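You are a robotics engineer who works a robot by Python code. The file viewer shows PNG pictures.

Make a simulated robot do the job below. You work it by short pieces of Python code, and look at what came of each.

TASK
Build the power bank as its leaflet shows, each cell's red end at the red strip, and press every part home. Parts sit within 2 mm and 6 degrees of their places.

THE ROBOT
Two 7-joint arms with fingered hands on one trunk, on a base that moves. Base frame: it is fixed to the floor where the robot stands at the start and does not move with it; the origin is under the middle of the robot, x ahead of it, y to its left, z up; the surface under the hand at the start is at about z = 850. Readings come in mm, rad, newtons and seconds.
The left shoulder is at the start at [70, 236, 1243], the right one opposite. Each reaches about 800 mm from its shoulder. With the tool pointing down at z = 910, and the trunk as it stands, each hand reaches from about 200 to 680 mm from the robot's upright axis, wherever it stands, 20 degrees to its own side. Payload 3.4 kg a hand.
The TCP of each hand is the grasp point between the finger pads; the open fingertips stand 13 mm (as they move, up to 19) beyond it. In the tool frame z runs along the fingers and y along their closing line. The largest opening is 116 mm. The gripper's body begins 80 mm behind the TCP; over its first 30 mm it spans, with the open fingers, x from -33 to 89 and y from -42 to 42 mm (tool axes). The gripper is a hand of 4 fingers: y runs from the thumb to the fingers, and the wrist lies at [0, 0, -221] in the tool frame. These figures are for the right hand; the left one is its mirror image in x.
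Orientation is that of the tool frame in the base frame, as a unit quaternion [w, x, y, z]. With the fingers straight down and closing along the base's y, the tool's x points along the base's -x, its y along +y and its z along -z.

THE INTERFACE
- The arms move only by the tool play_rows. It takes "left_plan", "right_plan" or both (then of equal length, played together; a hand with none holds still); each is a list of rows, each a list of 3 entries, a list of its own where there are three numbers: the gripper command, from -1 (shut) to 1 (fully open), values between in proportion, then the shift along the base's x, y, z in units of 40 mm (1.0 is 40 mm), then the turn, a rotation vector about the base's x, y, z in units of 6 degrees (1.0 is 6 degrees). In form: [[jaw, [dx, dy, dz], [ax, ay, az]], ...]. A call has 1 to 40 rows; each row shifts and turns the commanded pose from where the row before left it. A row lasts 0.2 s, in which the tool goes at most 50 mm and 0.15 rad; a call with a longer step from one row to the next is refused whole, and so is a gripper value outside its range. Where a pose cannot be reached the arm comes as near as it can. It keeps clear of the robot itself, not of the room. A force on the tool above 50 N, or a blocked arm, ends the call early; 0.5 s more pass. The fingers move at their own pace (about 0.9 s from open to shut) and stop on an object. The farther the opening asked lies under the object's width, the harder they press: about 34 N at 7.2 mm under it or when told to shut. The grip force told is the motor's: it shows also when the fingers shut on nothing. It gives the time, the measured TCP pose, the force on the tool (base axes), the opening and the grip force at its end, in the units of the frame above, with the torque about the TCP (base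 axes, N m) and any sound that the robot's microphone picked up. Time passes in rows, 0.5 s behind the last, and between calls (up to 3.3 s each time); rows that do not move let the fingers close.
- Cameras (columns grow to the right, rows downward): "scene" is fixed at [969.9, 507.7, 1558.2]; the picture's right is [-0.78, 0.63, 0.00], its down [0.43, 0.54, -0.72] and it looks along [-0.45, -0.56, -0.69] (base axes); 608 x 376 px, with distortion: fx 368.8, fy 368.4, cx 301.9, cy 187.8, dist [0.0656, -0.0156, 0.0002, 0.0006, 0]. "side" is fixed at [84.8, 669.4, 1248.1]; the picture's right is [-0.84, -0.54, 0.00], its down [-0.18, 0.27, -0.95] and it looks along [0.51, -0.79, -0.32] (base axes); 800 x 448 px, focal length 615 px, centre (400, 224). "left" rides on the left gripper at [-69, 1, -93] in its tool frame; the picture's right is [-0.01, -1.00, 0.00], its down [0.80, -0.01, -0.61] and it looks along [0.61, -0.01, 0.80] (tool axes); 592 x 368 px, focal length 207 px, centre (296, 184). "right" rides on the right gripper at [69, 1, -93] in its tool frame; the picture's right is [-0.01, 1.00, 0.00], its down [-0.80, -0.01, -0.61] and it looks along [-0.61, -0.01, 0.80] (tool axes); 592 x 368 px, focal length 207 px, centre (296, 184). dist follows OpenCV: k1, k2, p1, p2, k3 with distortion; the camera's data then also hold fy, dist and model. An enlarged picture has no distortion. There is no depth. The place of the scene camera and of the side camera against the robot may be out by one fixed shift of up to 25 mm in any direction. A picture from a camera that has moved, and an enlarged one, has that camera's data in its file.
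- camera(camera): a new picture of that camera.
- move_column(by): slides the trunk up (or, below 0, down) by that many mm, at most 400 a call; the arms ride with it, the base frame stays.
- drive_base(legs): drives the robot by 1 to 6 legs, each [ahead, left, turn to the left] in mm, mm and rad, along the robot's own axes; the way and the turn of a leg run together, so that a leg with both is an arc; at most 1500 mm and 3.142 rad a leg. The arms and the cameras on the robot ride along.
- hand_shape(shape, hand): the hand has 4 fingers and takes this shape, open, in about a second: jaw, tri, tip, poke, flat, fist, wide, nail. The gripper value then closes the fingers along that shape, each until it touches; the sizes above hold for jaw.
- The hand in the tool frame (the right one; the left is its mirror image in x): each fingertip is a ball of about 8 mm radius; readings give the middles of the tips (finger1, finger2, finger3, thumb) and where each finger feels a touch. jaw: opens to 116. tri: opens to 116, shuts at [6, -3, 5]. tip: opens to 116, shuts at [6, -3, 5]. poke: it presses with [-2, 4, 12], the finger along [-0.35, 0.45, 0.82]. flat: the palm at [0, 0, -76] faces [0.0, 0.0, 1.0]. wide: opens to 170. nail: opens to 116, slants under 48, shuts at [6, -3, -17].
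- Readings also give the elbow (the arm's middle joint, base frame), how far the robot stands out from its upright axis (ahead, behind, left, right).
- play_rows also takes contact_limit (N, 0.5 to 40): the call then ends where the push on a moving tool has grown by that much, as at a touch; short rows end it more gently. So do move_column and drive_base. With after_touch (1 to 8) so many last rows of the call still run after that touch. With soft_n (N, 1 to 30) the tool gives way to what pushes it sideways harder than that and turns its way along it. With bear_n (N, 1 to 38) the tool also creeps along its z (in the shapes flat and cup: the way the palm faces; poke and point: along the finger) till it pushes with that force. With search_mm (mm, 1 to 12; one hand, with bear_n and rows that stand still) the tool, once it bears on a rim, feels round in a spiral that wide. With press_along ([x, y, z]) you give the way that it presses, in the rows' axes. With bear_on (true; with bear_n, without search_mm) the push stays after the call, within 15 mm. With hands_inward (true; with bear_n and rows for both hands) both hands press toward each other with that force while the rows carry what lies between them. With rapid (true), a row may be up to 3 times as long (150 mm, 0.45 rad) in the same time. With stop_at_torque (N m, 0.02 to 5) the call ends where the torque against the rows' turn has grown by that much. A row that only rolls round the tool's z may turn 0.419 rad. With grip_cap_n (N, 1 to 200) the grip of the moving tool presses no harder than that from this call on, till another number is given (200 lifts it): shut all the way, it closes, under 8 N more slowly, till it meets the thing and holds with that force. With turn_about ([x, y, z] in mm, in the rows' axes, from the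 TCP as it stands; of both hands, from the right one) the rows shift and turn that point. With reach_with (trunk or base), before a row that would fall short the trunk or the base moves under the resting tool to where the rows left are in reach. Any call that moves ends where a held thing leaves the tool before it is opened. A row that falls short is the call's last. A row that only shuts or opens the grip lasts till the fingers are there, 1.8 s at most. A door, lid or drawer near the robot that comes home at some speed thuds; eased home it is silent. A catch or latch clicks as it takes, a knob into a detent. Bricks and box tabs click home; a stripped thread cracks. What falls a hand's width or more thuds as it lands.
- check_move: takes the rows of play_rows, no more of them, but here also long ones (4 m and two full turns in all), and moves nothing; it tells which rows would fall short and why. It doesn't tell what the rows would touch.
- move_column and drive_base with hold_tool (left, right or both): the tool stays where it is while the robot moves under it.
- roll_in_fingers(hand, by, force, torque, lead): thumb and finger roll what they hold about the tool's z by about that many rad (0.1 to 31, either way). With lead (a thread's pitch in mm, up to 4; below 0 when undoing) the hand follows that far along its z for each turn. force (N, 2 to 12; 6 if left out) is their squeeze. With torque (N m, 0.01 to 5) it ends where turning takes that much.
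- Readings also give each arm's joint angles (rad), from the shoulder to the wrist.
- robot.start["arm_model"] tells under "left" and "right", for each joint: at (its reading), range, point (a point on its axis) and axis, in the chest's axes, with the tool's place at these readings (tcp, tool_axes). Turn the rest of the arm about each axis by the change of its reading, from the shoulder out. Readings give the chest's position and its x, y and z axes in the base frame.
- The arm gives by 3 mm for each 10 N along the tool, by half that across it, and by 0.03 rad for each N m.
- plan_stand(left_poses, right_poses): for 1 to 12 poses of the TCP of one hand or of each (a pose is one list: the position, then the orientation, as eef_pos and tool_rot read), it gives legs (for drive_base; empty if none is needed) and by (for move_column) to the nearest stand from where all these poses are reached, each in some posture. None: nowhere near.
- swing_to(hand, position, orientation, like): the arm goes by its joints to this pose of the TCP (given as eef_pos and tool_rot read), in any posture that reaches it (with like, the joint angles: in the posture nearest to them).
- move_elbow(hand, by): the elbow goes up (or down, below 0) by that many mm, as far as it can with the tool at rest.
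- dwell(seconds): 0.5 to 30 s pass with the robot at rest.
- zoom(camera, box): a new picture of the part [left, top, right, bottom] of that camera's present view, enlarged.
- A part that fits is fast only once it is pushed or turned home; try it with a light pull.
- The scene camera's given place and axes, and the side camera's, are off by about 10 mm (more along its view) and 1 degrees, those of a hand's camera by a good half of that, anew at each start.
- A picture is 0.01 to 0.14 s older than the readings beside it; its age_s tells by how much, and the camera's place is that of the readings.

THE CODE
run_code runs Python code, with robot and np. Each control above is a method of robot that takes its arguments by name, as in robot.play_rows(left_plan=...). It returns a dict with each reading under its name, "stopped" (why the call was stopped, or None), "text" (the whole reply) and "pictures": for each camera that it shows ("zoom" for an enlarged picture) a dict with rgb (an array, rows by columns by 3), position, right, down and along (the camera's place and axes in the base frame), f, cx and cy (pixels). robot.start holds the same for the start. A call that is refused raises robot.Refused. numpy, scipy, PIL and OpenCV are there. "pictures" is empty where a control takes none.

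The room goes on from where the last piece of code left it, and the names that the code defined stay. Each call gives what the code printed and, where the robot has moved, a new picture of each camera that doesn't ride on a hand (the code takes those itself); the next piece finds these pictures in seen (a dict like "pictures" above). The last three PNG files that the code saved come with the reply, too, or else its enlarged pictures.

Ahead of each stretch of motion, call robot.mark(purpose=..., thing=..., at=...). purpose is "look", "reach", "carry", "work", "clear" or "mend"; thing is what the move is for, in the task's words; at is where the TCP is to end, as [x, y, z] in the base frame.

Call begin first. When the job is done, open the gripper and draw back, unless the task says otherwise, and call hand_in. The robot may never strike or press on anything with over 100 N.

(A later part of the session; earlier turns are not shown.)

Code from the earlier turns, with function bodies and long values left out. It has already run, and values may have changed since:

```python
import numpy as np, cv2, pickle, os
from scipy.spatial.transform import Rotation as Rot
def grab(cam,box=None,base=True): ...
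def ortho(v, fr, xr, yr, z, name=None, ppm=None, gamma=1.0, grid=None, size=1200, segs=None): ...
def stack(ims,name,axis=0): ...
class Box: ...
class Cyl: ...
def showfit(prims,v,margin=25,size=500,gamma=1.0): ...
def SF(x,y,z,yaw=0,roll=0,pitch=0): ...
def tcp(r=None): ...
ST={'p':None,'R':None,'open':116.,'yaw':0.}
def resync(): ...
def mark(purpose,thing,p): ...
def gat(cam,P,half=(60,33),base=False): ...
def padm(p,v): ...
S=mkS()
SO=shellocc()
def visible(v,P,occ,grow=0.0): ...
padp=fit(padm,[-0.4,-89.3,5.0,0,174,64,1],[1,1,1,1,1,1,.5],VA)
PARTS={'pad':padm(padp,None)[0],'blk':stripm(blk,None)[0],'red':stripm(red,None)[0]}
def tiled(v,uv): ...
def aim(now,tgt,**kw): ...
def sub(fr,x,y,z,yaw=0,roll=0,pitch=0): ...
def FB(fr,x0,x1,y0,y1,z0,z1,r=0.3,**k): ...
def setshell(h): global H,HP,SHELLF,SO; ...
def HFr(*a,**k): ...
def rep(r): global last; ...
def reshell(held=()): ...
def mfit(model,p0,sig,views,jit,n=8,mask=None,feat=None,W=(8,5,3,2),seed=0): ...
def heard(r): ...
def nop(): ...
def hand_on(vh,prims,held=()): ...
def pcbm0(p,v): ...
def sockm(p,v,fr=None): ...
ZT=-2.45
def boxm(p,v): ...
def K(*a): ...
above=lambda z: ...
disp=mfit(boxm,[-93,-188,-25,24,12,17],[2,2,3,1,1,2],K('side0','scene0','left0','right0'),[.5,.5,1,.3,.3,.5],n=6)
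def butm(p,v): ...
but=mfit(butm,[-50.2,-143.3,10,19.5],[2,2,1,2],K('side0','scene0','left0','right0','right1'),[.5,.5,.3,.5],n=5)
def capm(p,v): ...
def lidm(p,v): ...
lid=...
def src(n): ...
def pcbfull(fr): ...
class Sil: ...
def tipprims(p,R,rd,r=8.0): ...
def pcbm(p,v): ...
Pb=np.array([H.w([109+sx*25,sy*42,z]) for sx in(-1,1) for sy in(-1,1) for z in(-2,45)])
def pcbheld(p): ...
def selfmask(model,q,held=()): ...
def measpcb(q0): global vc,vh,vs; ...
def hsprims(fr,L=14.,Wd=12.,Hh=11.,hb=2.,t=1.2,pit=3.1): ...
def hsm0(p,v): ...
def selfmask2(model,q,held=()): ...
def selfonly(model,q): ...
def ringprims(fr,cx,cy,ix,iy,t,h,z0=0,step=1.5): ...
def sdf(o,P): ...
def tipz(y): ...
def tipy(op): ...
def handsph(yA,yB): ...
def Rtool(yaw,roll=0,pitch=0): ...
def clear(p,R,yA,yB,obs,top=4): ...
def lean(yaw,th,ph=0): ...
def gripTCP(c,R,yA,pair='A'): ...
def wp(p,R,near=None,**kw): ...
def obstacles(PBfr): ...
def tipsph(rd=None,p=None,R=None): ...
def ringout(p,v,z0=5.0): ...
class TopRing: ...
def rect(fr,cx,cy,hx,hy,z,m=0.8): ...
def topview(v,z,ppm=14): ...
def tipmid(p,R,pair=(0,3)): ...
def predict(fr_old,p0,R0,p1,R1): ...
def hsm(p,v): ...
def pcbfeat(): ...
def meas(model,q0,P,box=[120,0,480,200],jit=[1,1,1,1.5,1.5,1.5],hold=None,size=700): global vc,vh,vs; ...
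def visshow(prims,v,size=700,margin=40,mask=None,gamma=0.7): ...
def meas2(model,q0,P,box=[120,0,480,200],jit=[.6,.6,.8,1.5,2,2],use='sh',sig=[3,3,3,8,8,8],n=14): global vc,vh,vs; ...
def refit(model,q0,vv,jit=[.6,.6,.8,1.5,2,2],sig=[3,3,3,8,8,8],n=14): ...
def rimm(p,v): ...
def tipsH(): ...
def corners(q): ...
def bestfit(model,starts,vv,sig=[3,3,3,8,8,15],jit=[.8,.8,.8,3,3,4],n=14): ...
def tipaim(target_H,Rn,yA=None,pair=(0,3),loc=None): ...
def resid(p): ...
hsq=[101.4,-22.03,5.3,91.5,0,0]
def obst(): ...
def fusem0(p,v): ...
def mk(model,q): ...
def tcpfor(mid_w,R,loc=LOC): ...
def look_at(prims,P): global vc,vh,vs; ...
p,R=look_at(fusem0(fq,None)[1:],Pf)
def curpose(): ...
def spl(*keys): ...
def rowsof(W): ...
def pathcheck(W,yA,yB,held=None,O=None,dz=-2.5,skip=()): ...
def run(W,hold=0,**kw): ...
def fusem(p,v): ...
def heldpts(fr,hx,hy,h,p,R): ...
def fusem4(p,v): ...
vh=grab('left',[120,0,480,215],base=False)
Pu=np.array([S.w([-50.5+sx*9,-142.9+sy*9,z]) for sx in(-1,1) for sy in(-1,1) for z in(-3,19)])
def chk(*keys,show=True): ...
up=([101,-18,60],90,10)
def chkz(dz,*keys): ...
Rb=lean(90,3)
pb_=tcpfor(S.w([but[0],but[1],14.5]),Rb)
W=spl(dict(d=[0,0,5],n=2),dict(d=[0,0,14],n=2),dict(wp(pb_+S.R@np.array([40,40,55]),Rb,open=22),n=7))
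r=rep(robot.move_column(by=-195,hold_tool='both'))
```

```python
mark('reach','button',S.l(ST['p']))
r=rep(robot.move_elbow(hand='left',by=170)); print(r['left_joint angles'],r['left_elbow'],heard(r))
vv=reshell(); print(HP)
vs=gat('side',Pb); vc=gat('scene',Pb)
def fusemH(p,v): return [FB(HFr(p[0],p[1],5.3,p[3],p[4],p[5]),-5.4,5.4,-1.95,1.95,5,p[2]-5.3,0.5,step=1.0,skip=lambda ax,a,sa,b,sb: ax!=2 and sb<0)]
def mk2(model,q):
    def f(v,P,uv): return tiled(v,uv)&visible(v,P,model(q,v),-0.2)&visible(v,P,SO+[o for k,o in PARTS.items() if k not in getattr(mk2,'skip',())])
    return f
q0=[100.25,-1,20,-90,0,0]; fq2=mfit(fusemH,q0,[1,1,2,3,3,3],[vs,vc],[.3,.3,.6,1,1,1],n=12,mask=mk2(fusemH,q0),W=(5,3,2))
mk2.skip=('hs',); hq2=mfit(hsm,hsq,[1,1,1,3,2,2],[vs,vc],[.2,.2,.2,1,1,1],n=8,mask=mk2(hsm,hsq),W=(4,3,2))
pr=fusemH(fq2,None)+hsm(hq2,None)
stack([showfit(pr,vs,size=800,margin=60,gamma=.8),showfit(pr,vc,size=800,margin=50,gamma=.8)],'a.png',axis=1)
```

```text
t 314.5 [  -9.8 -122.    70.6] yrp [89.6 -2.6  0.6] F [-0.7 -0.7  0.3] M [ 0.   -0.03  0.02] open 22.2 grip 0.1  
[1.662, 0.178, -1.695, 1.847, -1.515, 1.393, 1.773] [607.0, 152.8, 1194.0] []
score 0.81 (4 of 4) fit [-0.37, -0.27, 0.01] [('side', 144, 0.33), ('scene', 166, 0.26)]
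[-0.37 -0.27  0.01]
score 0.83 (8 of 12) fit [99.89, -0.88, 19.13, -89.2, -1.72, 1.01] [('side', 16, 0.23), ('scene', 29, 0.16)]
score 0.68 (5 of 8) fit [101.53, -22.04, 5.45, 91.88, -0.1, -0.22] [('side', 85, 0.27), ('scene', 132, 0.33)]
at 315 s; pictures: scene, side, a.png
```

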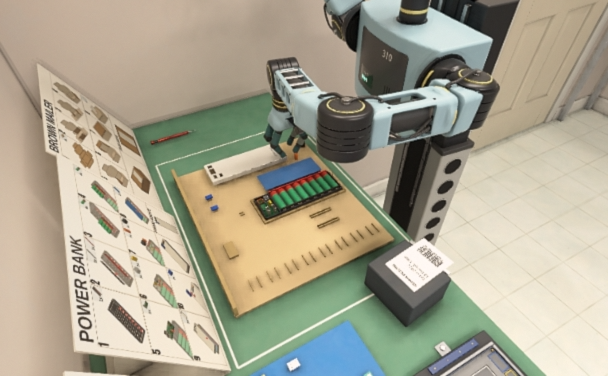

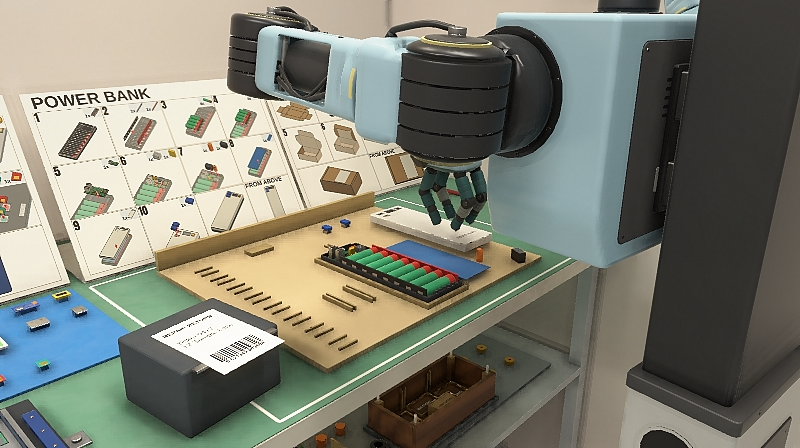

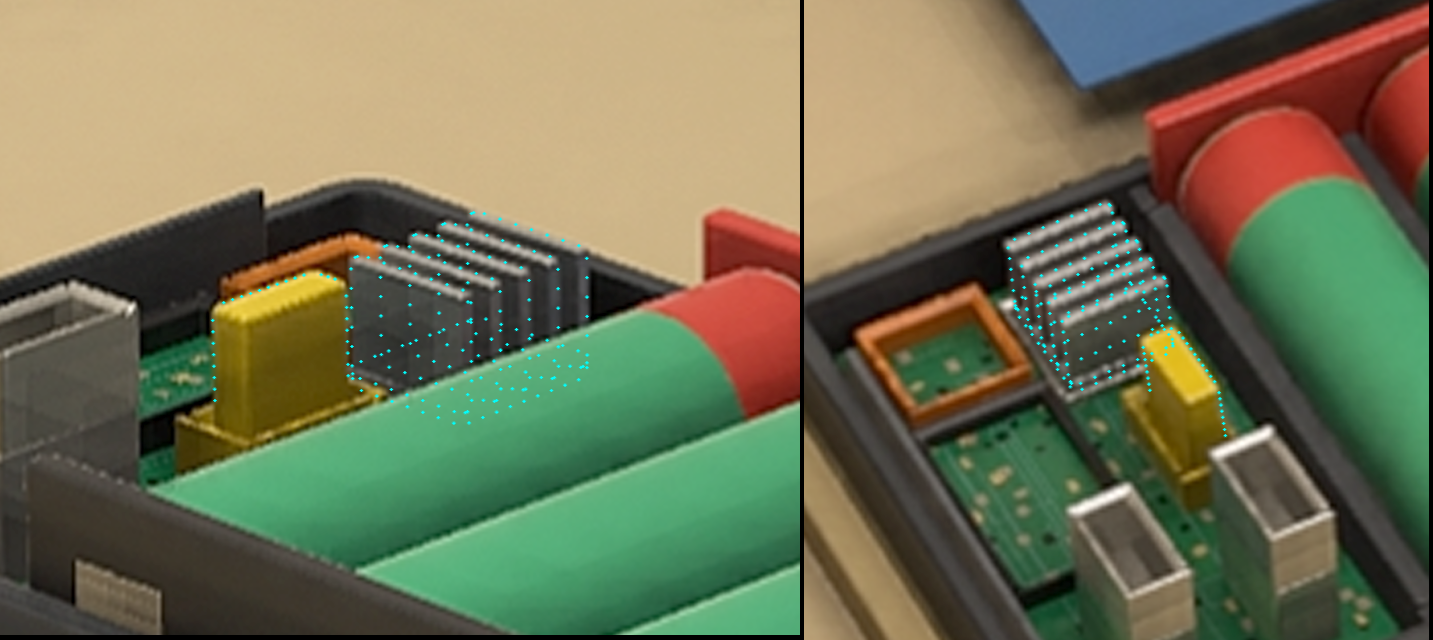

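```python
def tipz(y): return 4.5
LOC=np.array([-18.8,0,4.5])
PB=HFr(109.25,0,5.3,0,0,0)
INS={'hs':Box(HFr(101.5,-22.04,5.4+5.4,91.8),[7,6,5.4],0.2),'fuse':Box(HFr(100.2,-0.95,5.4+6.87,90),[5.5,2,6.87],0.5)}
PARTS.update(INS)
for k,o in zip(('pcb','usb1','usb2'),pcbfull(PB)):
    if k!='pcb': PARTS[k]=o
TRAY={'lid':Box(SF(lid[0],lid[1],18.75-6.8,lid[3]),[113.1,39.3,6.8],1.0),'disp':boxm(disp,None)[0],'but':butm(but,None)[0]}
def obst():
    O=obstacles(PB); O.update(INS); O.update(TRAY); return O
O=obst(); Ob={k:v for k,v in O.items() if k!='but'}
for yaw in(0,15,30):
    R=lean(yaw,16); print('pick',yaw,clear(tcpfor(S.w([but[0],but[1],15.5]),R),R,17,17,Ob,4))
for th in(12,16,20):
    R=lean(0,th); print('place',th,clear(tcpfor(H.w([117.3,-24.4,23.3]),R),R,15.5,10,O,4))
Od={k:v for k,v in O.items() if k not in('disp','but')}; Od['butin']=Cyl(HFr(117.3,-24.4,15.5),5.45,10.1)
for yaw,th in((-90,15),(-90,22),(90,8),(90,15)):
    for y in(-3.6,-11,-12.5,-13.5):
        z=next(z for z in np.arange(20,36,0.25) if clear(tcpfor(H.w([117.3,y,z]),lean(yaw,th)),lean(yaw,th),15,9,Od,1)[0][0]>0.5)
        print(yaw,th,y,'lowest tips z',z,clear(tcpfor(H.w([117.3,y,z]),lean(yaw,th)),lean(yaw,th),15,9,Od,3))
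```

```text
pick 0 [(1.4, 'pad', 'A+nail'), (7.3, 'tray', 'A+nail'), (15.7, 'disp', 'B-nail'), (17.1, 'lid', 'A-link')]
pick 15 [(1.4, 'pad', 'A+nail'), (7.3, 'tray', 'A+nail'), (10.1, 'disp', 'B-nail'), (11.1, 'lid', 'A-link')]
pick 30 [(1.5, 'pad', 'A+nail'), (6.2, 'lid', 'A-link'), (7.3, 'tray', 'A+nail'), (7.7, 'disp', 'B-nail')]
place 12 [(0.8, 'red', 'B-nail'), (2.4, 'so10', 'A-nail'), (3.3, 'c7', 'B+nail'), (4.6, 'dsock', 'A+nail')]
place 16 [(2.2, 'so10', 'A-nail'), (3.2, 'red', 'B-nail'), (4.4, 'dsock', 'A+nail'), (5.3, 'hs', 'A+tip')]
place 20 [(2.1, 'so10', 'A-nail'), (4.3, 'dsock', 'A+nail'), (5.3, 'hs', 'A+tip'), (5.5, 'red', 'B-nail')]
-90 15 -3.6 lowest tips z 30.5 [(0.7, 'fuse', 'A-nail'), (6.8, 'so14', 'A+nail'), (7.1, 'usb1', 'B-nail')]
-90 15 -11 lowest tips z 27.75 [(0.6, 'fuse', 'A-nail'), (1.6, 'hs', 'A-nail'), (4.4, 'usb1', 'B-nail')]
-90 15 -12.5 lowest tips z 27.75 [(0.6, 'fuse', 'A-nail'), (0.9, 'hs', 'A-nail'), (4.4, 'usb1', 'B-nail')]
-90 15 -13.5 lowest tips z 27.75 [(0.6, 'fuse', 'A-nail'), (0.9, 'hs', 'A-nail'), (4.4, 'usb1', 'B-nail')]
-90 22 -3.6 lowest tips z 30.75 [(0.8, 'fuse', 'A-nail'), (6.9, 'so14', 'A+nail'), (9.5, 'so12', 'A+nail')]
-90 22 -11 lowest tips z 28.25 [(0.6, 'fuse', 'A-nail'), (2.8, 'hs', 'A-nail'), (4.8, 'so14', 'A+nail')]
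-90 22 -12.5 lowest tips z 27.0 [(0.8, 'fuse', 'A-nail'), (0.9, 'hs', 'A-nail'), (4.0, 'so14', 'A+nail')]
-90 22 -13.5 lowest tips z 27.75 [(0.8, 'hs', 'A-nail'), (1.5, 'fuse', 'A-nail'), (4.5, 'so14', 'A+nail')]
90 8 -3.6 lowest tips z 30.0 [(0.6, 'fuse', 'A+nail'), (6.7, 'so14', 'A-nail'), (6.8, 'hs', 'A+nail')]
90 8 -11 lowest tips z 29.5 [(0.6, 'fuse', 'A+nail'), (4.4, 'hs', 'A+nail'), (6.3, 'so14', 'A-nail')]
90 8 -12.5 lowest tips z 25.75 [(0.6, 'hs', 'A+nail'), (0.9, 'fuse', 'A+tip'), (3.6, 'so14', 'A-nail')]
90 8 -13.5 lowest tips z 26.5 [(0.7, 'hs', 'A+nail'), (2.2, 'fuse', 'A+tip'), (4.0, 'so14', 'A-nail')]
90 15 -3.6 lowest tips z 30.5 [(0.7, 'fuse', 'A+nail'), (6.8, 'so14', 'A-nail'), (7.4, 'hs', 'A+nail')]
90 15 -11 lowest tips z 26.5 [(0.6, 'fuse', 'A+tip'), (1.5, 'hs', 'A+nail'), (3.8, 'so14', 'A-nail')]
90 15 -12.5 lowest tips z 26.25 [(0.7, 'hs', 'A+nail'), (1.3, 'fuse', 'A+tip'), (3.7, 'so14', 'A-nail')]
90 15 -13.5 lowest tips z 26.25 [(0.7, 'hs', 'A+nail'), (2.0, 'fuse', 'A+tip'), (3.7, 'so14', 'A-nail')]
at 315 s; pictures: none, as the robot has not moved
```

```python
resync(); Rb=lean(50,5); pb_=tcpfor(S.w([but[0],but[1],15.3]),Rb)
print(clear(pb_,Rb,17,17,Ob,4))
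W=spl(dict(wp(pb_+S.R@np.array([1,1,30]),Rb,open=18),n=6),dict(wp(pb_+[0,0,9],Rb),n=3)); pathcheck(W,17,17,dz=-2)
mark('reach','button',W[-1]['p'])
r=run(W,hold=1); print(heard(r),last['left_fingertips'],last['left_elbow'])
Pu=np.array([S.w([-50.5+sx*22,-142.9+sy*22,z]) for sx in(-1,1) for sy in(-1,1) for z in(-3,35)])
LF_=SF(lid[0],lid[1],18.75,lid[3])
p,R=look_at(butm(but,None)+padm(padp,None),Pu)
tp=tipsph(None,p,R); pr=[tp[0],tp[3]]+butm(but,None)
stack([showfit(pr,vs,size=650,gamma=.8),showfit(pr,vc,size=650,gamma=.8)],'a.png',axis=1); stack([showfit(pr,vh,size=900,margin=30,gamma=.8)],'b.png')
```

```text
[(2.5, 'lid', 'A-link'), (3.8, 'pad', 'A+nail'), (7.7, 'tray', 'A+nail'), (11.9, 'disp', 'B-tip')]
rows 9 max step 15.3 max turn 9.6
[(35.6, 'lid'), (33.5, 'lid'), (30.0, 'lid'), (24.2, 'lid'), (20.6, 'lid'), (17.6, 'lid'), (11.3, 'lid'), (6.5, 'but'), (4.3, 'but')]
Traceback (most recent call last):
  File "code188", line 5, in <module>
    r=run(W,hold=1); print(heard(r),last['left_fingertips'],last['left_elbow'])
  File "code175", line 35, in run
    r=robot.play_rows(left_plan=rows[i:i+40],**kw)
Refused: row 3 steps farther than a row can; nothing moved
at 315 s; pictures: scene, side
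```

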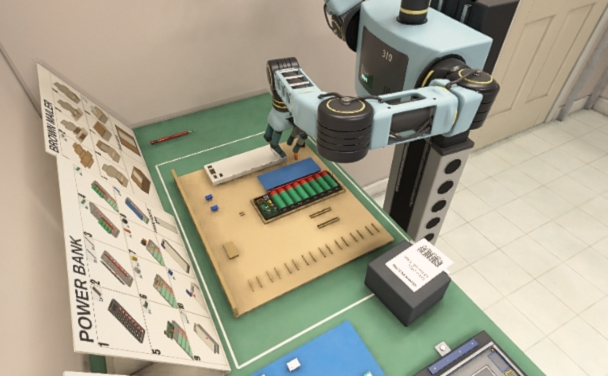

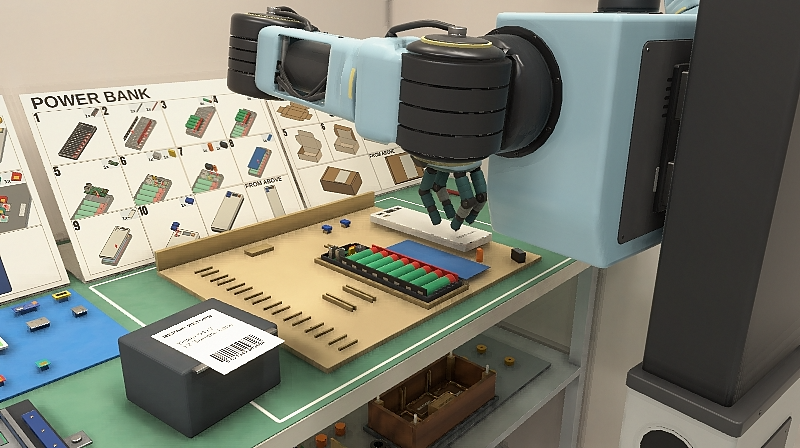

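```python
W=spl(dict(wp(pb_+S.R@np.array([1,1,30]),Rb,open=18),n=8),dict(wp(pb_+[0,0,11],Rb),n=3)); pathcheck(W,17,17,dz=-2)
mark('reach','button',W[-1]['p'])
r=run(W,hold=1); print(heard(r),last['left_fingertips'],last['left_elbow'])
Pu=np.array([S.w([-50.5+sx*22,-142.9+sy*22,z]) for sx in(-1,1) for sy in(-1,1) for z in(-3,35)])
def look_at(prims,P,extra=[],box=[150,0,450,215]):
    global vs,vc,vh
    vs=gat('side',P); vc=gat('scene',P); vh=grab('left',box,base=False); vh.read=last
    p,R=hand_on(vh,prims+extra); print('tips mid',S.l(p+R@LOC),' reading',S.l(tcp()[0]+tcp()[1]@LOC))
    tp=tipsph(None,p,R); pr=[tp[0],tp[3]]+prims
    stack([showfit(pr,vs,size=650,gamma=.8),showfit(pr,vc,size=650,gamma=.8)],'a.png',axis=1); stack([showfit(pr,vh,size=900,margin=30,gamma=.8)],'b.png')
    return p,R
p,R=look_at(butm(but,None),Pu,extra=padm(padp,None))
```

```text
rows 11 max step 11.6 max turn 7.3
[(36.1, 'lid'), (34.8, 'lid'), (33.0, 'lid'), (30.3, 'lid'), (26.0, 'lid'), (22.1, 'lid'), (20.2, 'lid'), (17.6, 'lid'), (12.0, 'lid'), (7.2, 'lid'), (5.2, 'but')]
t 317.2 [ -61.6 -155.7   33.1] yrp [49.9 -3.8  3.4] F [ 0.4 -0.3 -0.1] M [-0.02 -0.03 -0.02] open 19.0 grip 0.0  
   rows 12 err [0.73 1.26 0.94]
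[] [[-19.4, 17.4, 5.1], [18.9, 17.1, 3.8], [18.5, -18.2, 3.6], [-19.1, -16.2, 4.8]] [596.8, 113.4, 1165.7]
   locate n 82 med 0.26 in1.5 0.96 extra [0.02 0.27 0.07] [-0.3   0.52  0.76] sd [0.23 0.18 0.15]
   true [ -61.76 -155.64   31.99] yaw 50.12 roll -3.81 pitch 3.19
   scores [0.85, 0.85, 0.85, 0.85, 0.42] true-cmd [ 0.57  1.3  -0.13]
tips mid [ -50.02 -141.54   25.88]  reading [ -49.84 -141.63   26.91]
at 317 s; pictures: scene, side, a.png, b.png
```

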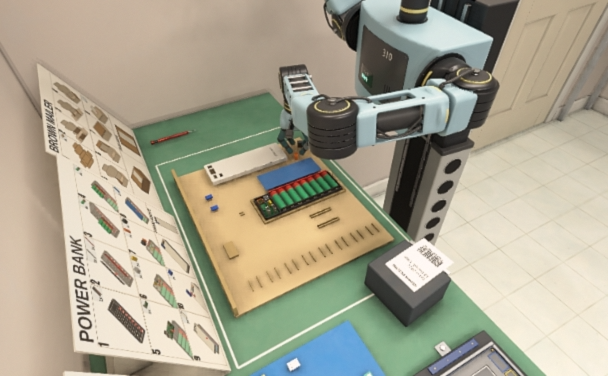

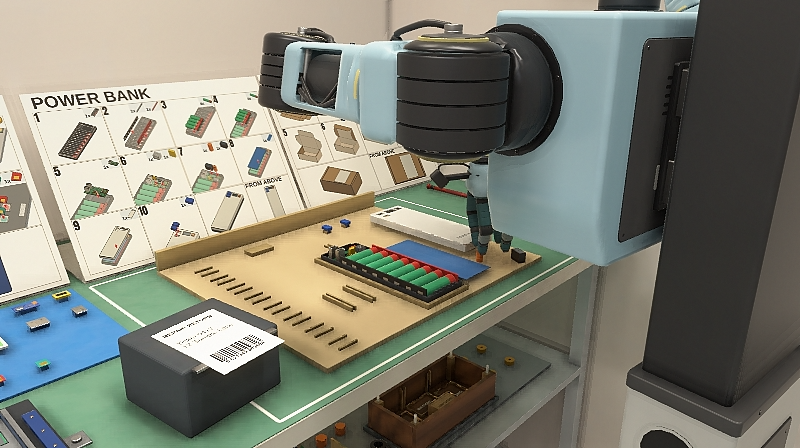

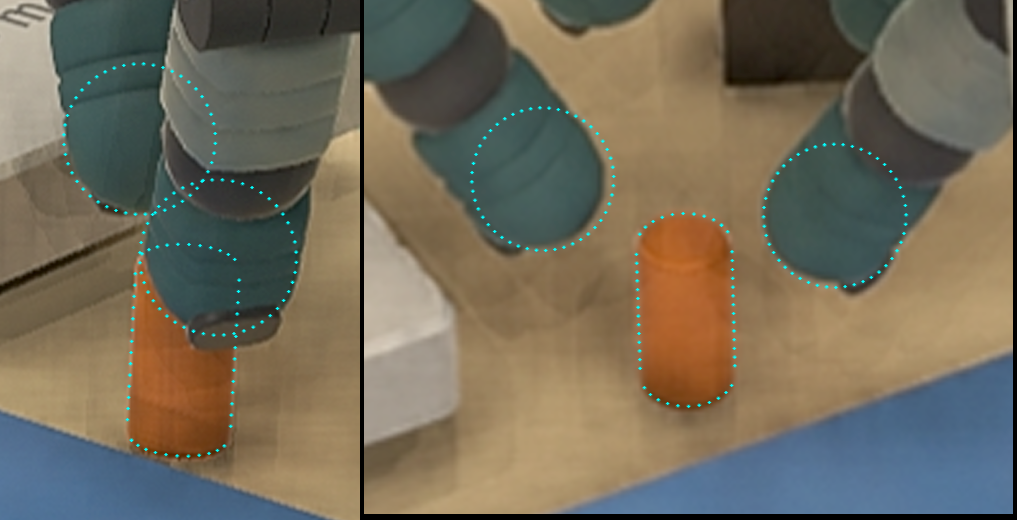

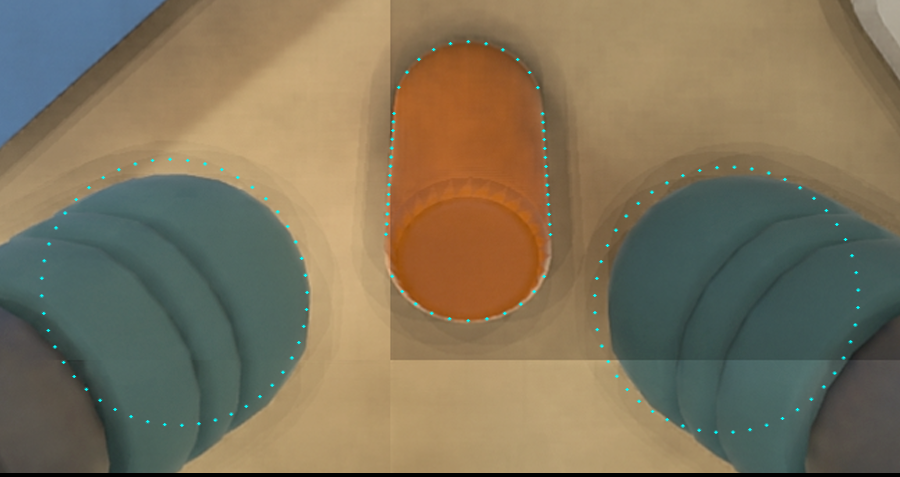

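```python
W=spl(dict(d=[-0.55,-1.4,-3],n=1),dict(d=[0,0,-7.6],n=3)); mark('reach','button',W[-1]['p'])
r=run(W,hold=1,contact_limit=3); print(heard(r),last['left_fingertips'])
p,R=look_at(butm(but,None),Pu,extra=padm(padp,None)); print('button in tool',(S.w([but[0],but[1],15.3])-p)@R)
```

```text
t 318.4 [ -63.2 -156.1   23.7] yrp [49.9 -3.8  3.4] F [ 0.3 -1.  -0.2] M [ 0.   -0.01  0.03] open 19.0 grip 0.0  
   rows 5 err [-0.27  2.21  2.14]
[] [[-19.4, 17.4, 5.1], [18.9, 17.1, 3.8], [18.5, -18.2, 3.6], [-19.1, -16.2, 4.8]]
   locate n 77 med 0.24 in1.5 1.00 extra [ 0.01  0.02 -0.11] [0.22 0.56 1.01] sd [0.1  0.11 0.14]
   true [ -62.16 -156.67   21.62] yaw 50.08 roll -3.69 pitch 3.44
   scores [0.91, 0.91, 0.91, 0.84, 0.41] true-cmd [0.72 1.67 0.1 ]
tips mid [ -50.45 -142.57   15.49]  reading [ -51.38 -142.08   17.51]
button in tool [-18.53  -0.13   4.71]
at 318 s; pictures: scene, side, a.png, b.png
```

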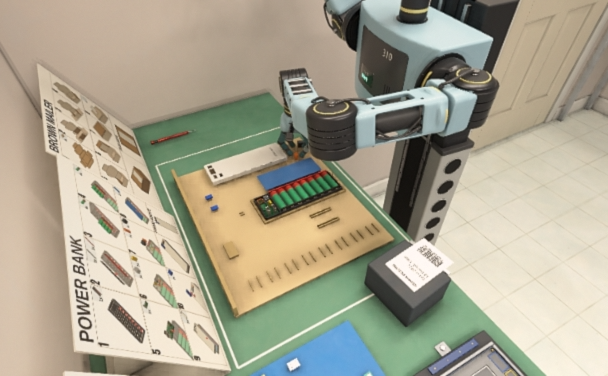

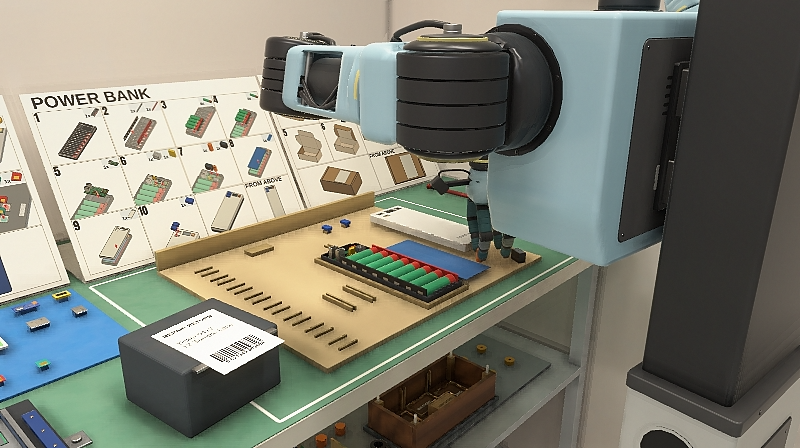

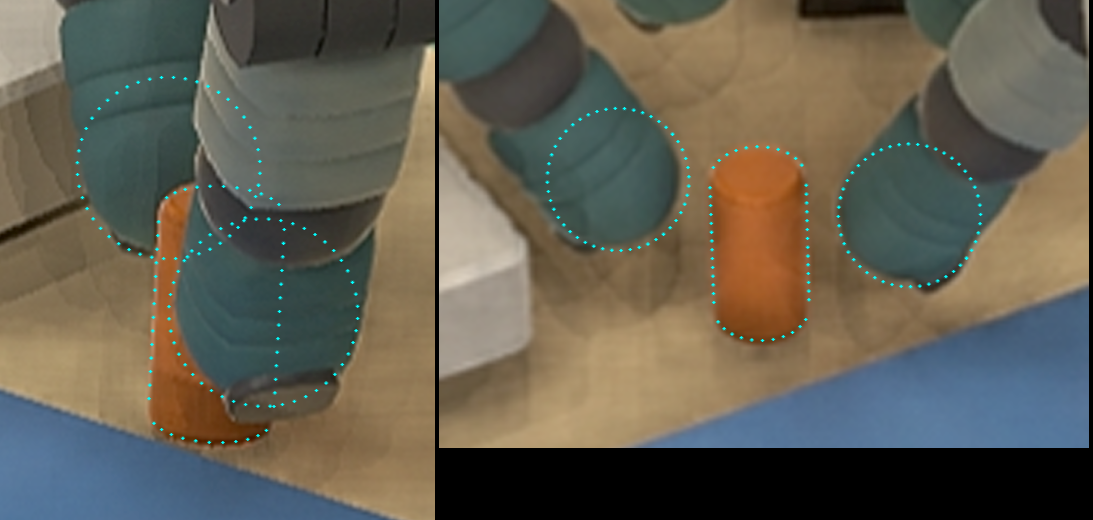

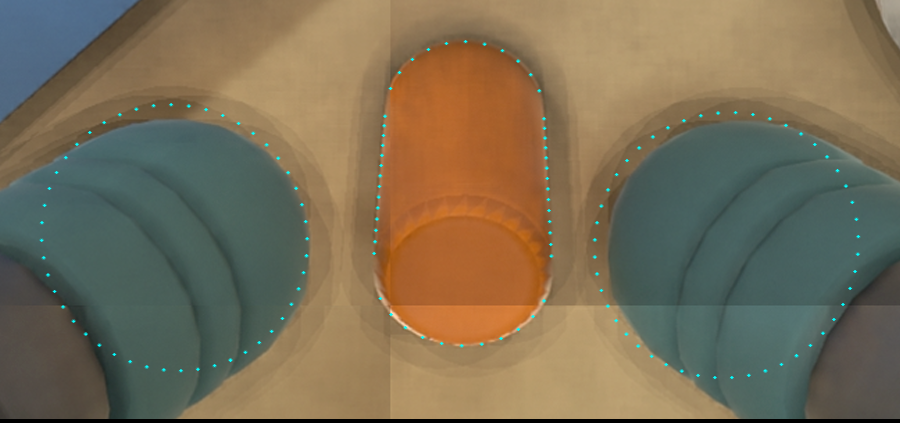

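```python
W=spl(dict(d=[0,0,-0.6],n=1))+[]; W+=[dict(W[-1],open=o) for o in(12,6,0,0)]
r=run(W,grip_cap_n=4); print(heard(r),last['left_fingertips'],last.get('left_touch'))
p,R=look_at(butm(but,None),Pu,extra=padm(padp,None))
def butH(p,v): return [Cyl(sub(HFr(p[0],p[1],p[2],0,p[3],p[4]),0,0,10.1),5.42,10.1,0.8)]
TRAY.pop('but',None)
bnow=SF(but[0],but[1],ZT,50); hp=heldpts(bnow,5.4,5.4,20,p,R)
a2=aim(bnow,HFr(117.3,-24.4,14.0,180),near=180); a1=aim(bnow,HFr(114,-29,27,176),near=180); am=aim(bnow,SF(-42,-136,22,60),near=60)
W=spl(dict(d=[0,0,8],n=2),dict(am,n=3),dict(a1,n=18),dict(a2,n=4)); pathcheck(W,12.5,7,hp,dz=-1); print(a2)
```

```text
t 319.8 [ -62.  -156.6   22.7] yrp [49.9 -3.8  3.4] F [0.  0.3 0.2] M [-0.01 -0.01  0.  ] open 9.7 grip 3.2  
   rows 5 err [0.93 1.69 1.74]
[] [[-18.6, 10.7, 4.5], [18.5, 7.8, 2.1], [18.8, -7.8, 3.2], [-19.1, -12.2, 3.2]] [[-17.2, 5.0, 3.9], None, None, [-17.6, -5.2, 4.7]]
   locate n 52 med 0.28 in1.5 0.94 extra [ 0.02 -0.69 -0.62] [ 0.95 -1.42  1.59] sd [0.3  0.13 0.21]
   true [ -62.25 -156.71   18.5 ] yaw 49.92 roll -3.10 pitch 4.16
   scores [0.82, 0.76, 0.72, 0.31, 0.13] true-cmd [ 0.63  1.63 -2.42]
tips mid [ -50.56 -142.59   12.37]  reading [ -50.18 -142.59   16.51]
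rows 27 max step 16.6 max turn 8.3
[(6.3, 'lid', 4.2, 'tray'), (9.2, 'disp', 9.3, 'tray'), (9.6, 'lid', 15.5, 'tray'), (10.0, 'lid', 16.3, 'lid'), (11.5, 'lid', 14.2, 'lid'), (11.7, 'lid', 12.4, 'lid'), (12.2, 'lid', 9.9, 'lid'), (14.7, 'lid', 14.1, 'lid'), (14.9, 'lid', 20.8, 'pad'), (15.3, 'lid', 21.3, 'pad'), (16.2, 'lid', 21.7, 'pad'), (17.8, 'lid', 22.1, 'pad'), (22.9, 'lid', 22.4, 'pad'), (28.1, 'pad', 22.7, 'pad'), (22.2, 'red', 22.9, 'pad'), (17.4, 'red', 18.8, 'red'), (14.8, 'red', 13.5, 'red'), (13.9, 'red', 9.9, 'red'), (15.5, 'red', 9.2, 'red'), (17.4, 'hs', 12.4, 'red'), (17.3, 'hs', 12.4, 'hs'), (17.5, 'hs', 12.3, 'hs'), (18.0, 'hs', 12.5, 'hs'), (16.3, 'hs', 10.9, 'hs'), (12.7, 'hs', 7.5, 'hs'), (9.7, 'so14', 4.5, 'so14'), (7.7, 'so14', 3.0, 'so14')]
{'p': array([136.72, -24.18,  37.37]), 'yaw': np.float64(180.005836415382), 'roll': np.float64(0.0005106201806766019), 'pitch': np.float64(-4.99999997399293)}
at 320 s; pictures: scene, side, a.png, b.png
```

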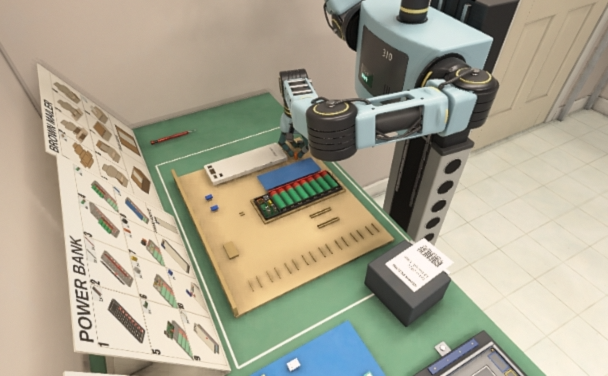

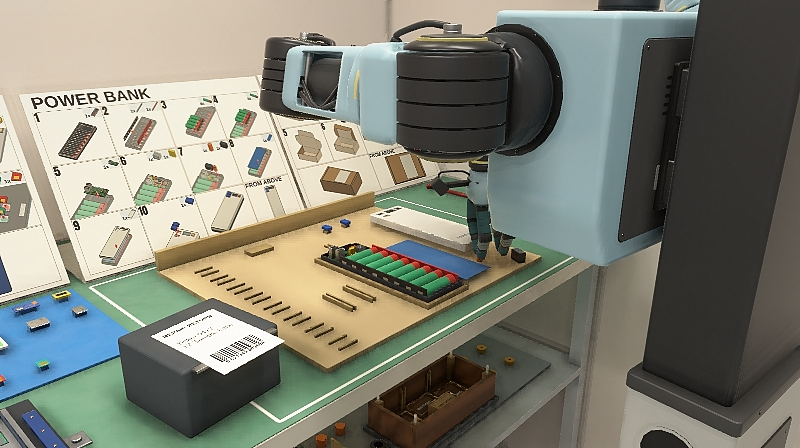

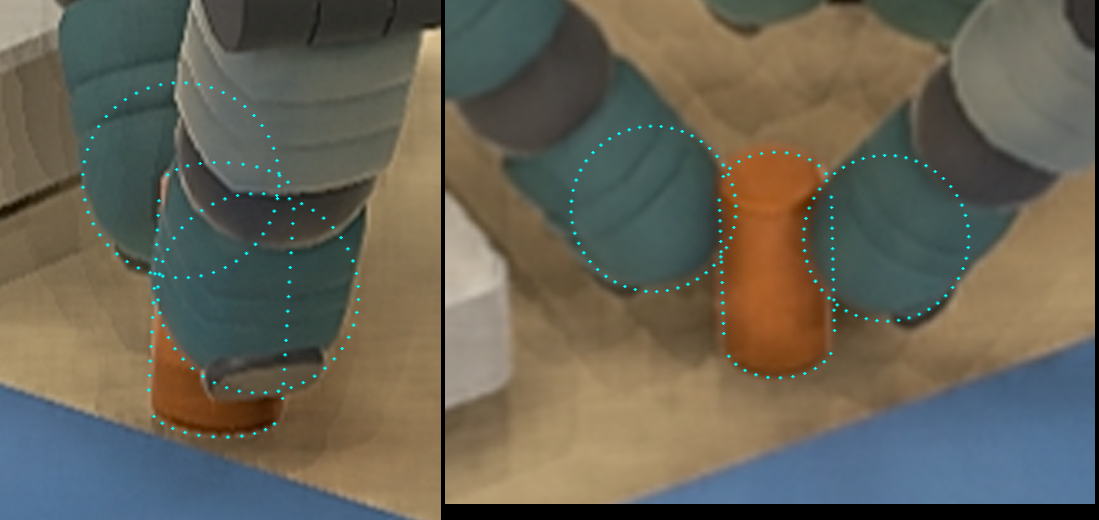

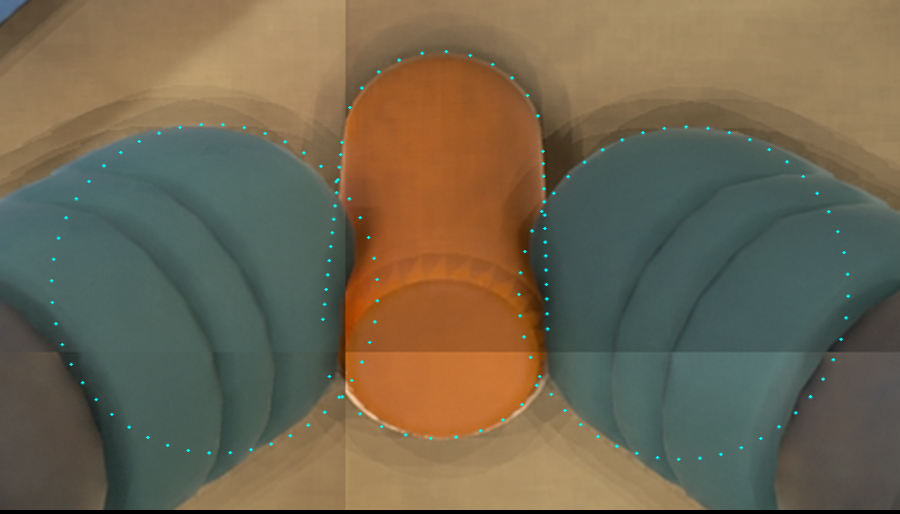

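```python
mark('carry','button',a2['p'])
r=run(W,hold=1); print(heard(r),last['left_fingertips'],last.get('left_touch'),last['left_elbow'])
def butH5(p,v): return butH(p,v)
q=meas2(butH5,[117.3,-24.4,14,0,0],Pb,box=[120,0,480,215],jit=[1.2,1.2,1.2,2,2],sig=[3,3,3,5,5],n=24,use='sch'); print(tipsH())
```

```text
t 325.7 [137.1 -22.9  36.7] yrp [180.   -0.1  -4.8] F [ 0.3 -1.   0.5] M [0.01 0.02 0.03] open 9.0 grip 3.8  
   rows 28 err [ 0.42  1.29 -0.71]
[] [[-18.6, 10.7, 4.5], [19.1, 7.3, 2.1], [18.7, -7.4, 2.3], [-19.1, -12.2, 3.2]] [[-17.3, 5.0, 3.7], None, None, [-17.4, -6.7, 4.3]] [612.2, 223.0, 1178.5]
   locate n 275 med 0.83 in1.5 0.67 extra [0.04 0.15 0.2 ] [ 1.4  -0.64 -0.49] sd [0.17 0.17 0.09]
   true [136.58 -22.59  36.28] yaw -180.00 roll 0.05 pitch -4.71
   scores [0.53, 0.4, 0.37, 0.33, 0.26, 0.24, 0.24] true-cmd [-0.14  1.59 -1.09] [ 0.05  0.29 -0.  ]
score 0.71 (1 of 24) fit [120.1, -21.83, 12.86, 0.54, 2.23] [('side', 16, 0.72), ('scene', 29, 0.75), ('left', 15, 0.17)]
score 0.72 (8 of 12) fit [120.11, -21.86, 12.78, 2.1, 1.73] [('side', 32, 0.24), ('scene', 29, 0.77), ('left', 21, 0.29)]
[array([118.8, -33. ,  30.3]), array([156.2, -29.6,  35.8]), array([155.8, -14.9,  35.5]), array([118.2, -10.1,  31.5])]
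at 326 s; pictures: scene, side, a.png, b.png
```

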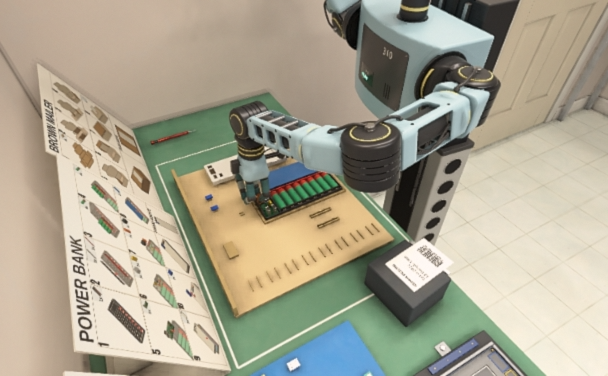

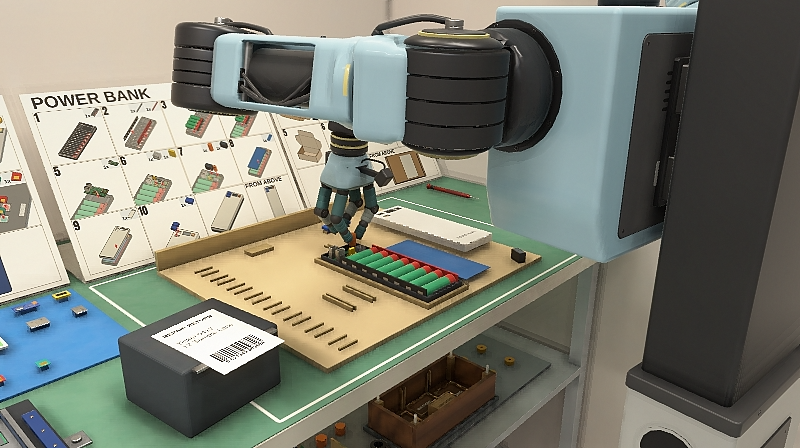

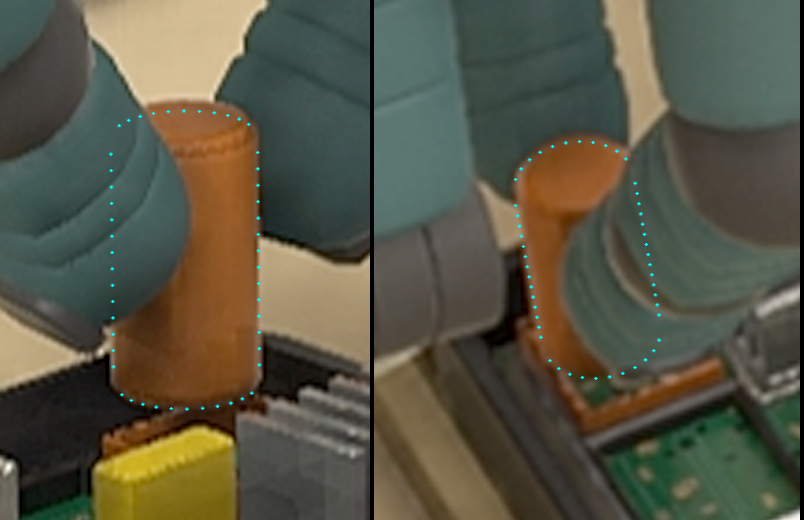

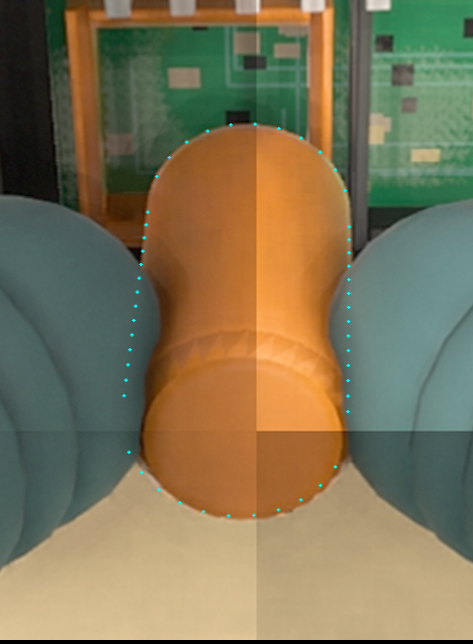

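```python
def butH6(p,v): return [Cyl(sub(HFr(p[0],p[1],p[2],0,p[3],p[4]),0,0,p[5]/2),5.45,p[5]/2,0.8)]
q=refit(butH6,[120.1,-21.85,12.8,0.5,1.5,20.9],[vs,vc,vh],jit=[.3,.3,.3,1,1,.3],sig=[3,3,3,4,4,1],n=14)
stack([ortho(vh,H,(106,130),(-36,-12),9.4,ppm=25,grid=1),ortho(vc,H,(106,130),(-36,-12),9.4,ppm=25,grid=1)],'c.png',axis=1)
```

```text
score 0.76 (3 of 14) fit [120.19, -21.94, 12.81, 0.77, 0.67, 20.4] [('side', 31, 0.29), ('scene', 26, 0.71), ('left', 21, 0.28)]
score 0.77 (7 of 7) fit [120.18, -21.96, 12.84, 0.38, 0.42, 20.69] [('side', 30, 0.24), ('scene', 29, 0.74), ('left', 25, 0.28)]
at 326 s; pictures: a.png, b.png, c.png
```

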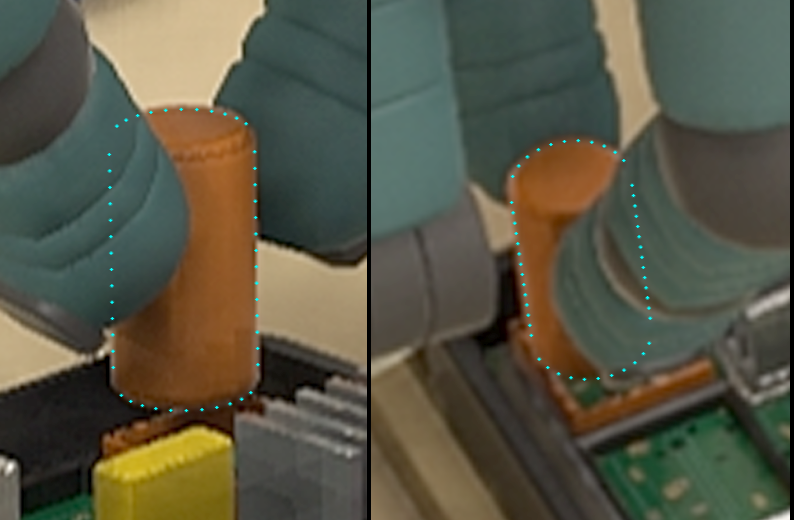

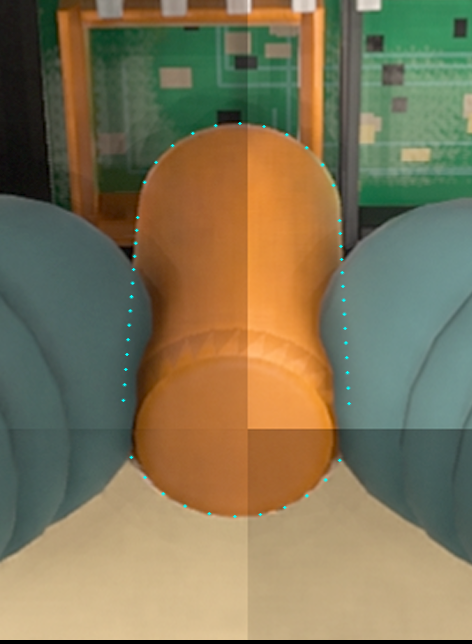

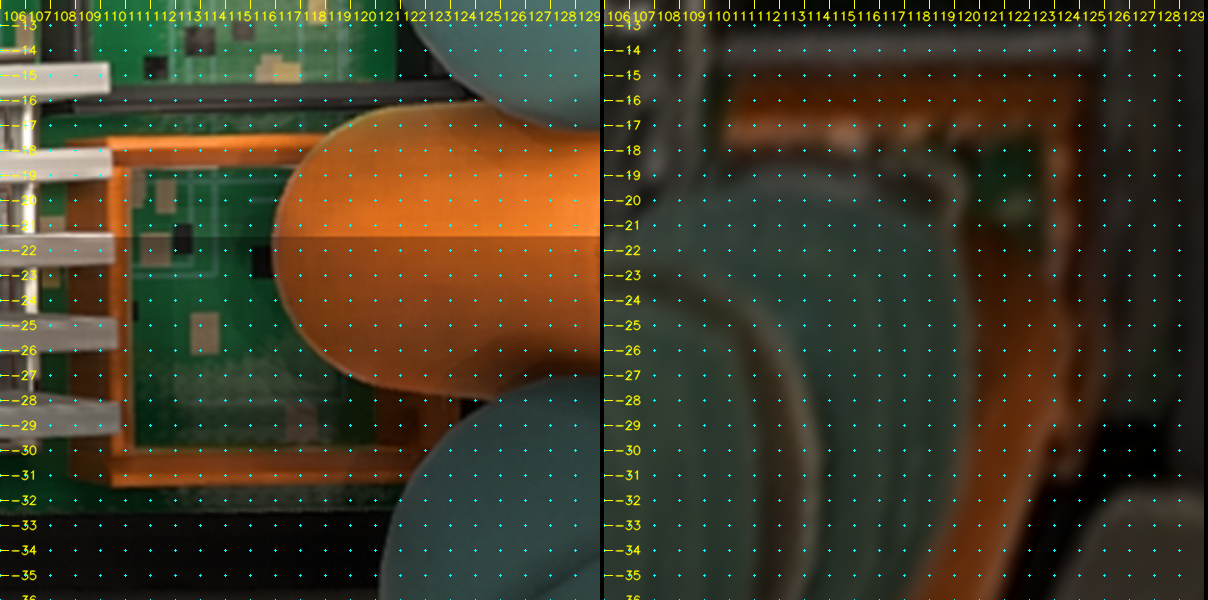

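```python
W=spl(dict(d=[-2.8,-2.5,-1.0],n=2),dict(d=[0,0,-1.6],n=1)); mark('carry','button',W[-1]['p'])
r=run(W,hold=1,contact_limit=3); print(heard(r),last['left_fingertips'],last.get('left_touch'))
def butH(p,v): return butH6([*p[:5],20.8],v)
q=meas2(butH,[117.4,-24.4,10.2,0.4,0.4],Pb,box=[120,0,480,215],jit=[.6,.6,.6,1,1],sig=[3,3,3,2,2],n=20,use='sch'); print(tipsH())
```

```text
t 326.9 [133.5 -26.1  35.9] yrp [-179.9    0.1   -4.8] F [ 0.1  0.  -0.7] M [-0.03  0.02  0.02] open 9.0 grip 4.0  
   rows 4 err [-0.4   0.56  1.09]
[] [[-18.6, 10.7, 4.5], [19.1, 7.3, 2.1], [18.7, -7.4, 2.3], [-19.1, -12.2, 3.2]] [[-16.7, 5.3, 3.2], None, None, [-16.9, -6.3, 4.3]]
   locate n 269 med 0.84 in1.5 0.66 extra [0.1  0.14 0.08] [ 0.31 -0.13 -1.28] sd [0.13 0.19 0.13]
   true [134.11 -25.54  34.52] yaw -179.99 roll 0.05 pitch -4.63
   scores [0.51, 0.51, 0.5, 0.49, 0.32, 0.31, 0.28] true-cmd [ 0.19  1.14 -0.25] [0.05 0.37 0.01]
score 0.80 (11 of 20) fit [117.8, -24.89, 10.82, 1.04, 0.59] [('side', 26, 0.46), ('scene', 26, 0.46), ('left', 24, 0.3)]
score 0.79 (10 of 10) fit [117.82, -24.87, 10.78, 1.15, 0.58] [('side', 25, 0.42), ('scene', 21, 0.42), ('left', 25, 0.37)]
[array([116.3, -36. ,  28.5]), array([153.7, -32.6,  34. ]), array([153.3, -17.9,  33.7]), array([115.7, -13.1,  29.8])]
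at 327 s; pictures: scene, side, a.png, b.png
```

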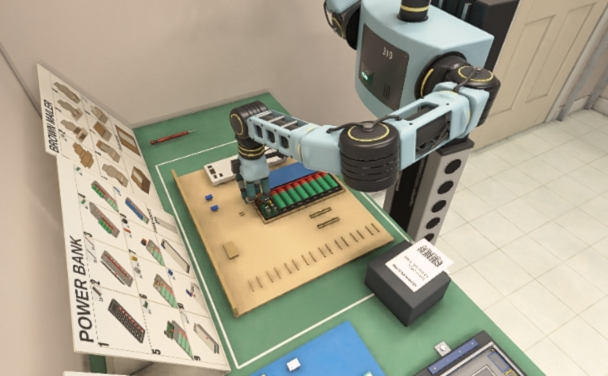

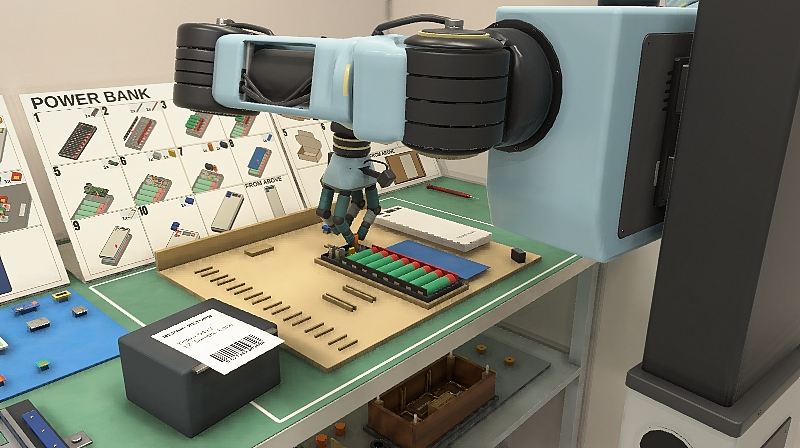

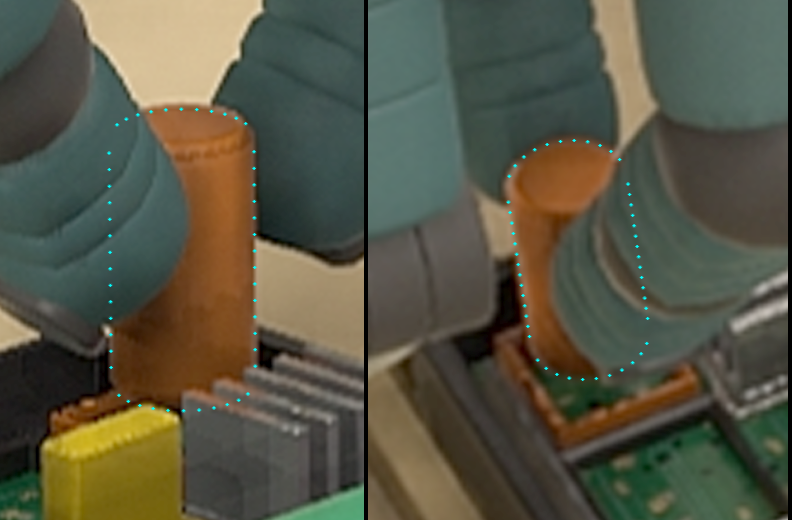

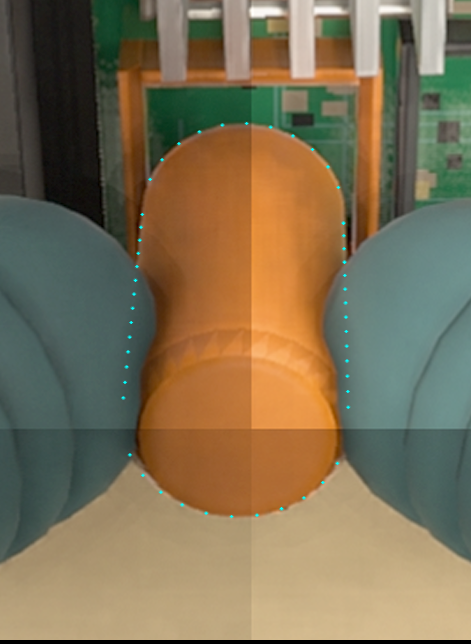

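```python
W=spl(dict(d=[-0.4,0.5,-1.0],n=1),dict(d=[0,0,-6.2],n=4)); mark('work','button',W[-1]['p'])
r=run(W,hold=1,contact_limit=5); print(heard(r),last['left_fingertips'],last.get('left_touch'))
q=meas2(butH,[117.4,-24.4,5.6,0,0],Pb,box=[120,0,480,215],jit=[.5,.5,.8,1,1],sig=[3,3,3,2,2],n=20,use='sch'); print(tipsH())
```

```text
t 328.3 [134.1 -25.3  30. ] yrp [-179.9    0.    -4.7] F [0.4 0.1 3. ] M [0.02 0.04 0.03] open 9.0 grip 4.6  
   rows 6 err [0.58 0.87 2.39]
[] [[-18.6, 10.7, 4.5], [19.1, 7.3, 2.1], [18.7, -7.4, 2.3], [-19.1, -12.2, 3.2]] [[-17.7, 5.2, 4.2], None, None, [-17.7, -6.2, 3.8]]
   locate n 228 med 1.02 in1.5 0.68 extra [-0.06  0.02 -0.2 ] [-0.18 -2.77 -0.8 ] sd [0.09 0.1  0.07]
   true [133.57 -25.26  27.42] yaw -179.87 roll -0.21 pitch -4.80
   scores [0.4, 0.38, 0.32, 0.31, 0.3, 0.28, 0.18] true-cmd [ 0.05  0.92 -0.15] [-0.22  0.2   0.11]
score 0.76 (4 of 20) fit [117.41, -24.78, 4.62, 0.44, -0.15] [('side', 12, 0.25), ('scene', 18, 0.26), ('left', 13, 0.23)]
score 0.73 (10 of 10) fit [117.49, -24.79, 4.49, 0.1, -0.87] [('side', 12, 0.26), ('scene', 20, 0.52), ('left', 15, 0.45)]
[array([115.8, -35.8,  21.4]), array([153.2, -32.3,  27. ]), array([152.8, -17.6,  26.7]), array([115.2, -12.9,  22.6])]
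at 328 s; pictures: scene, side, a.png, b.png
```

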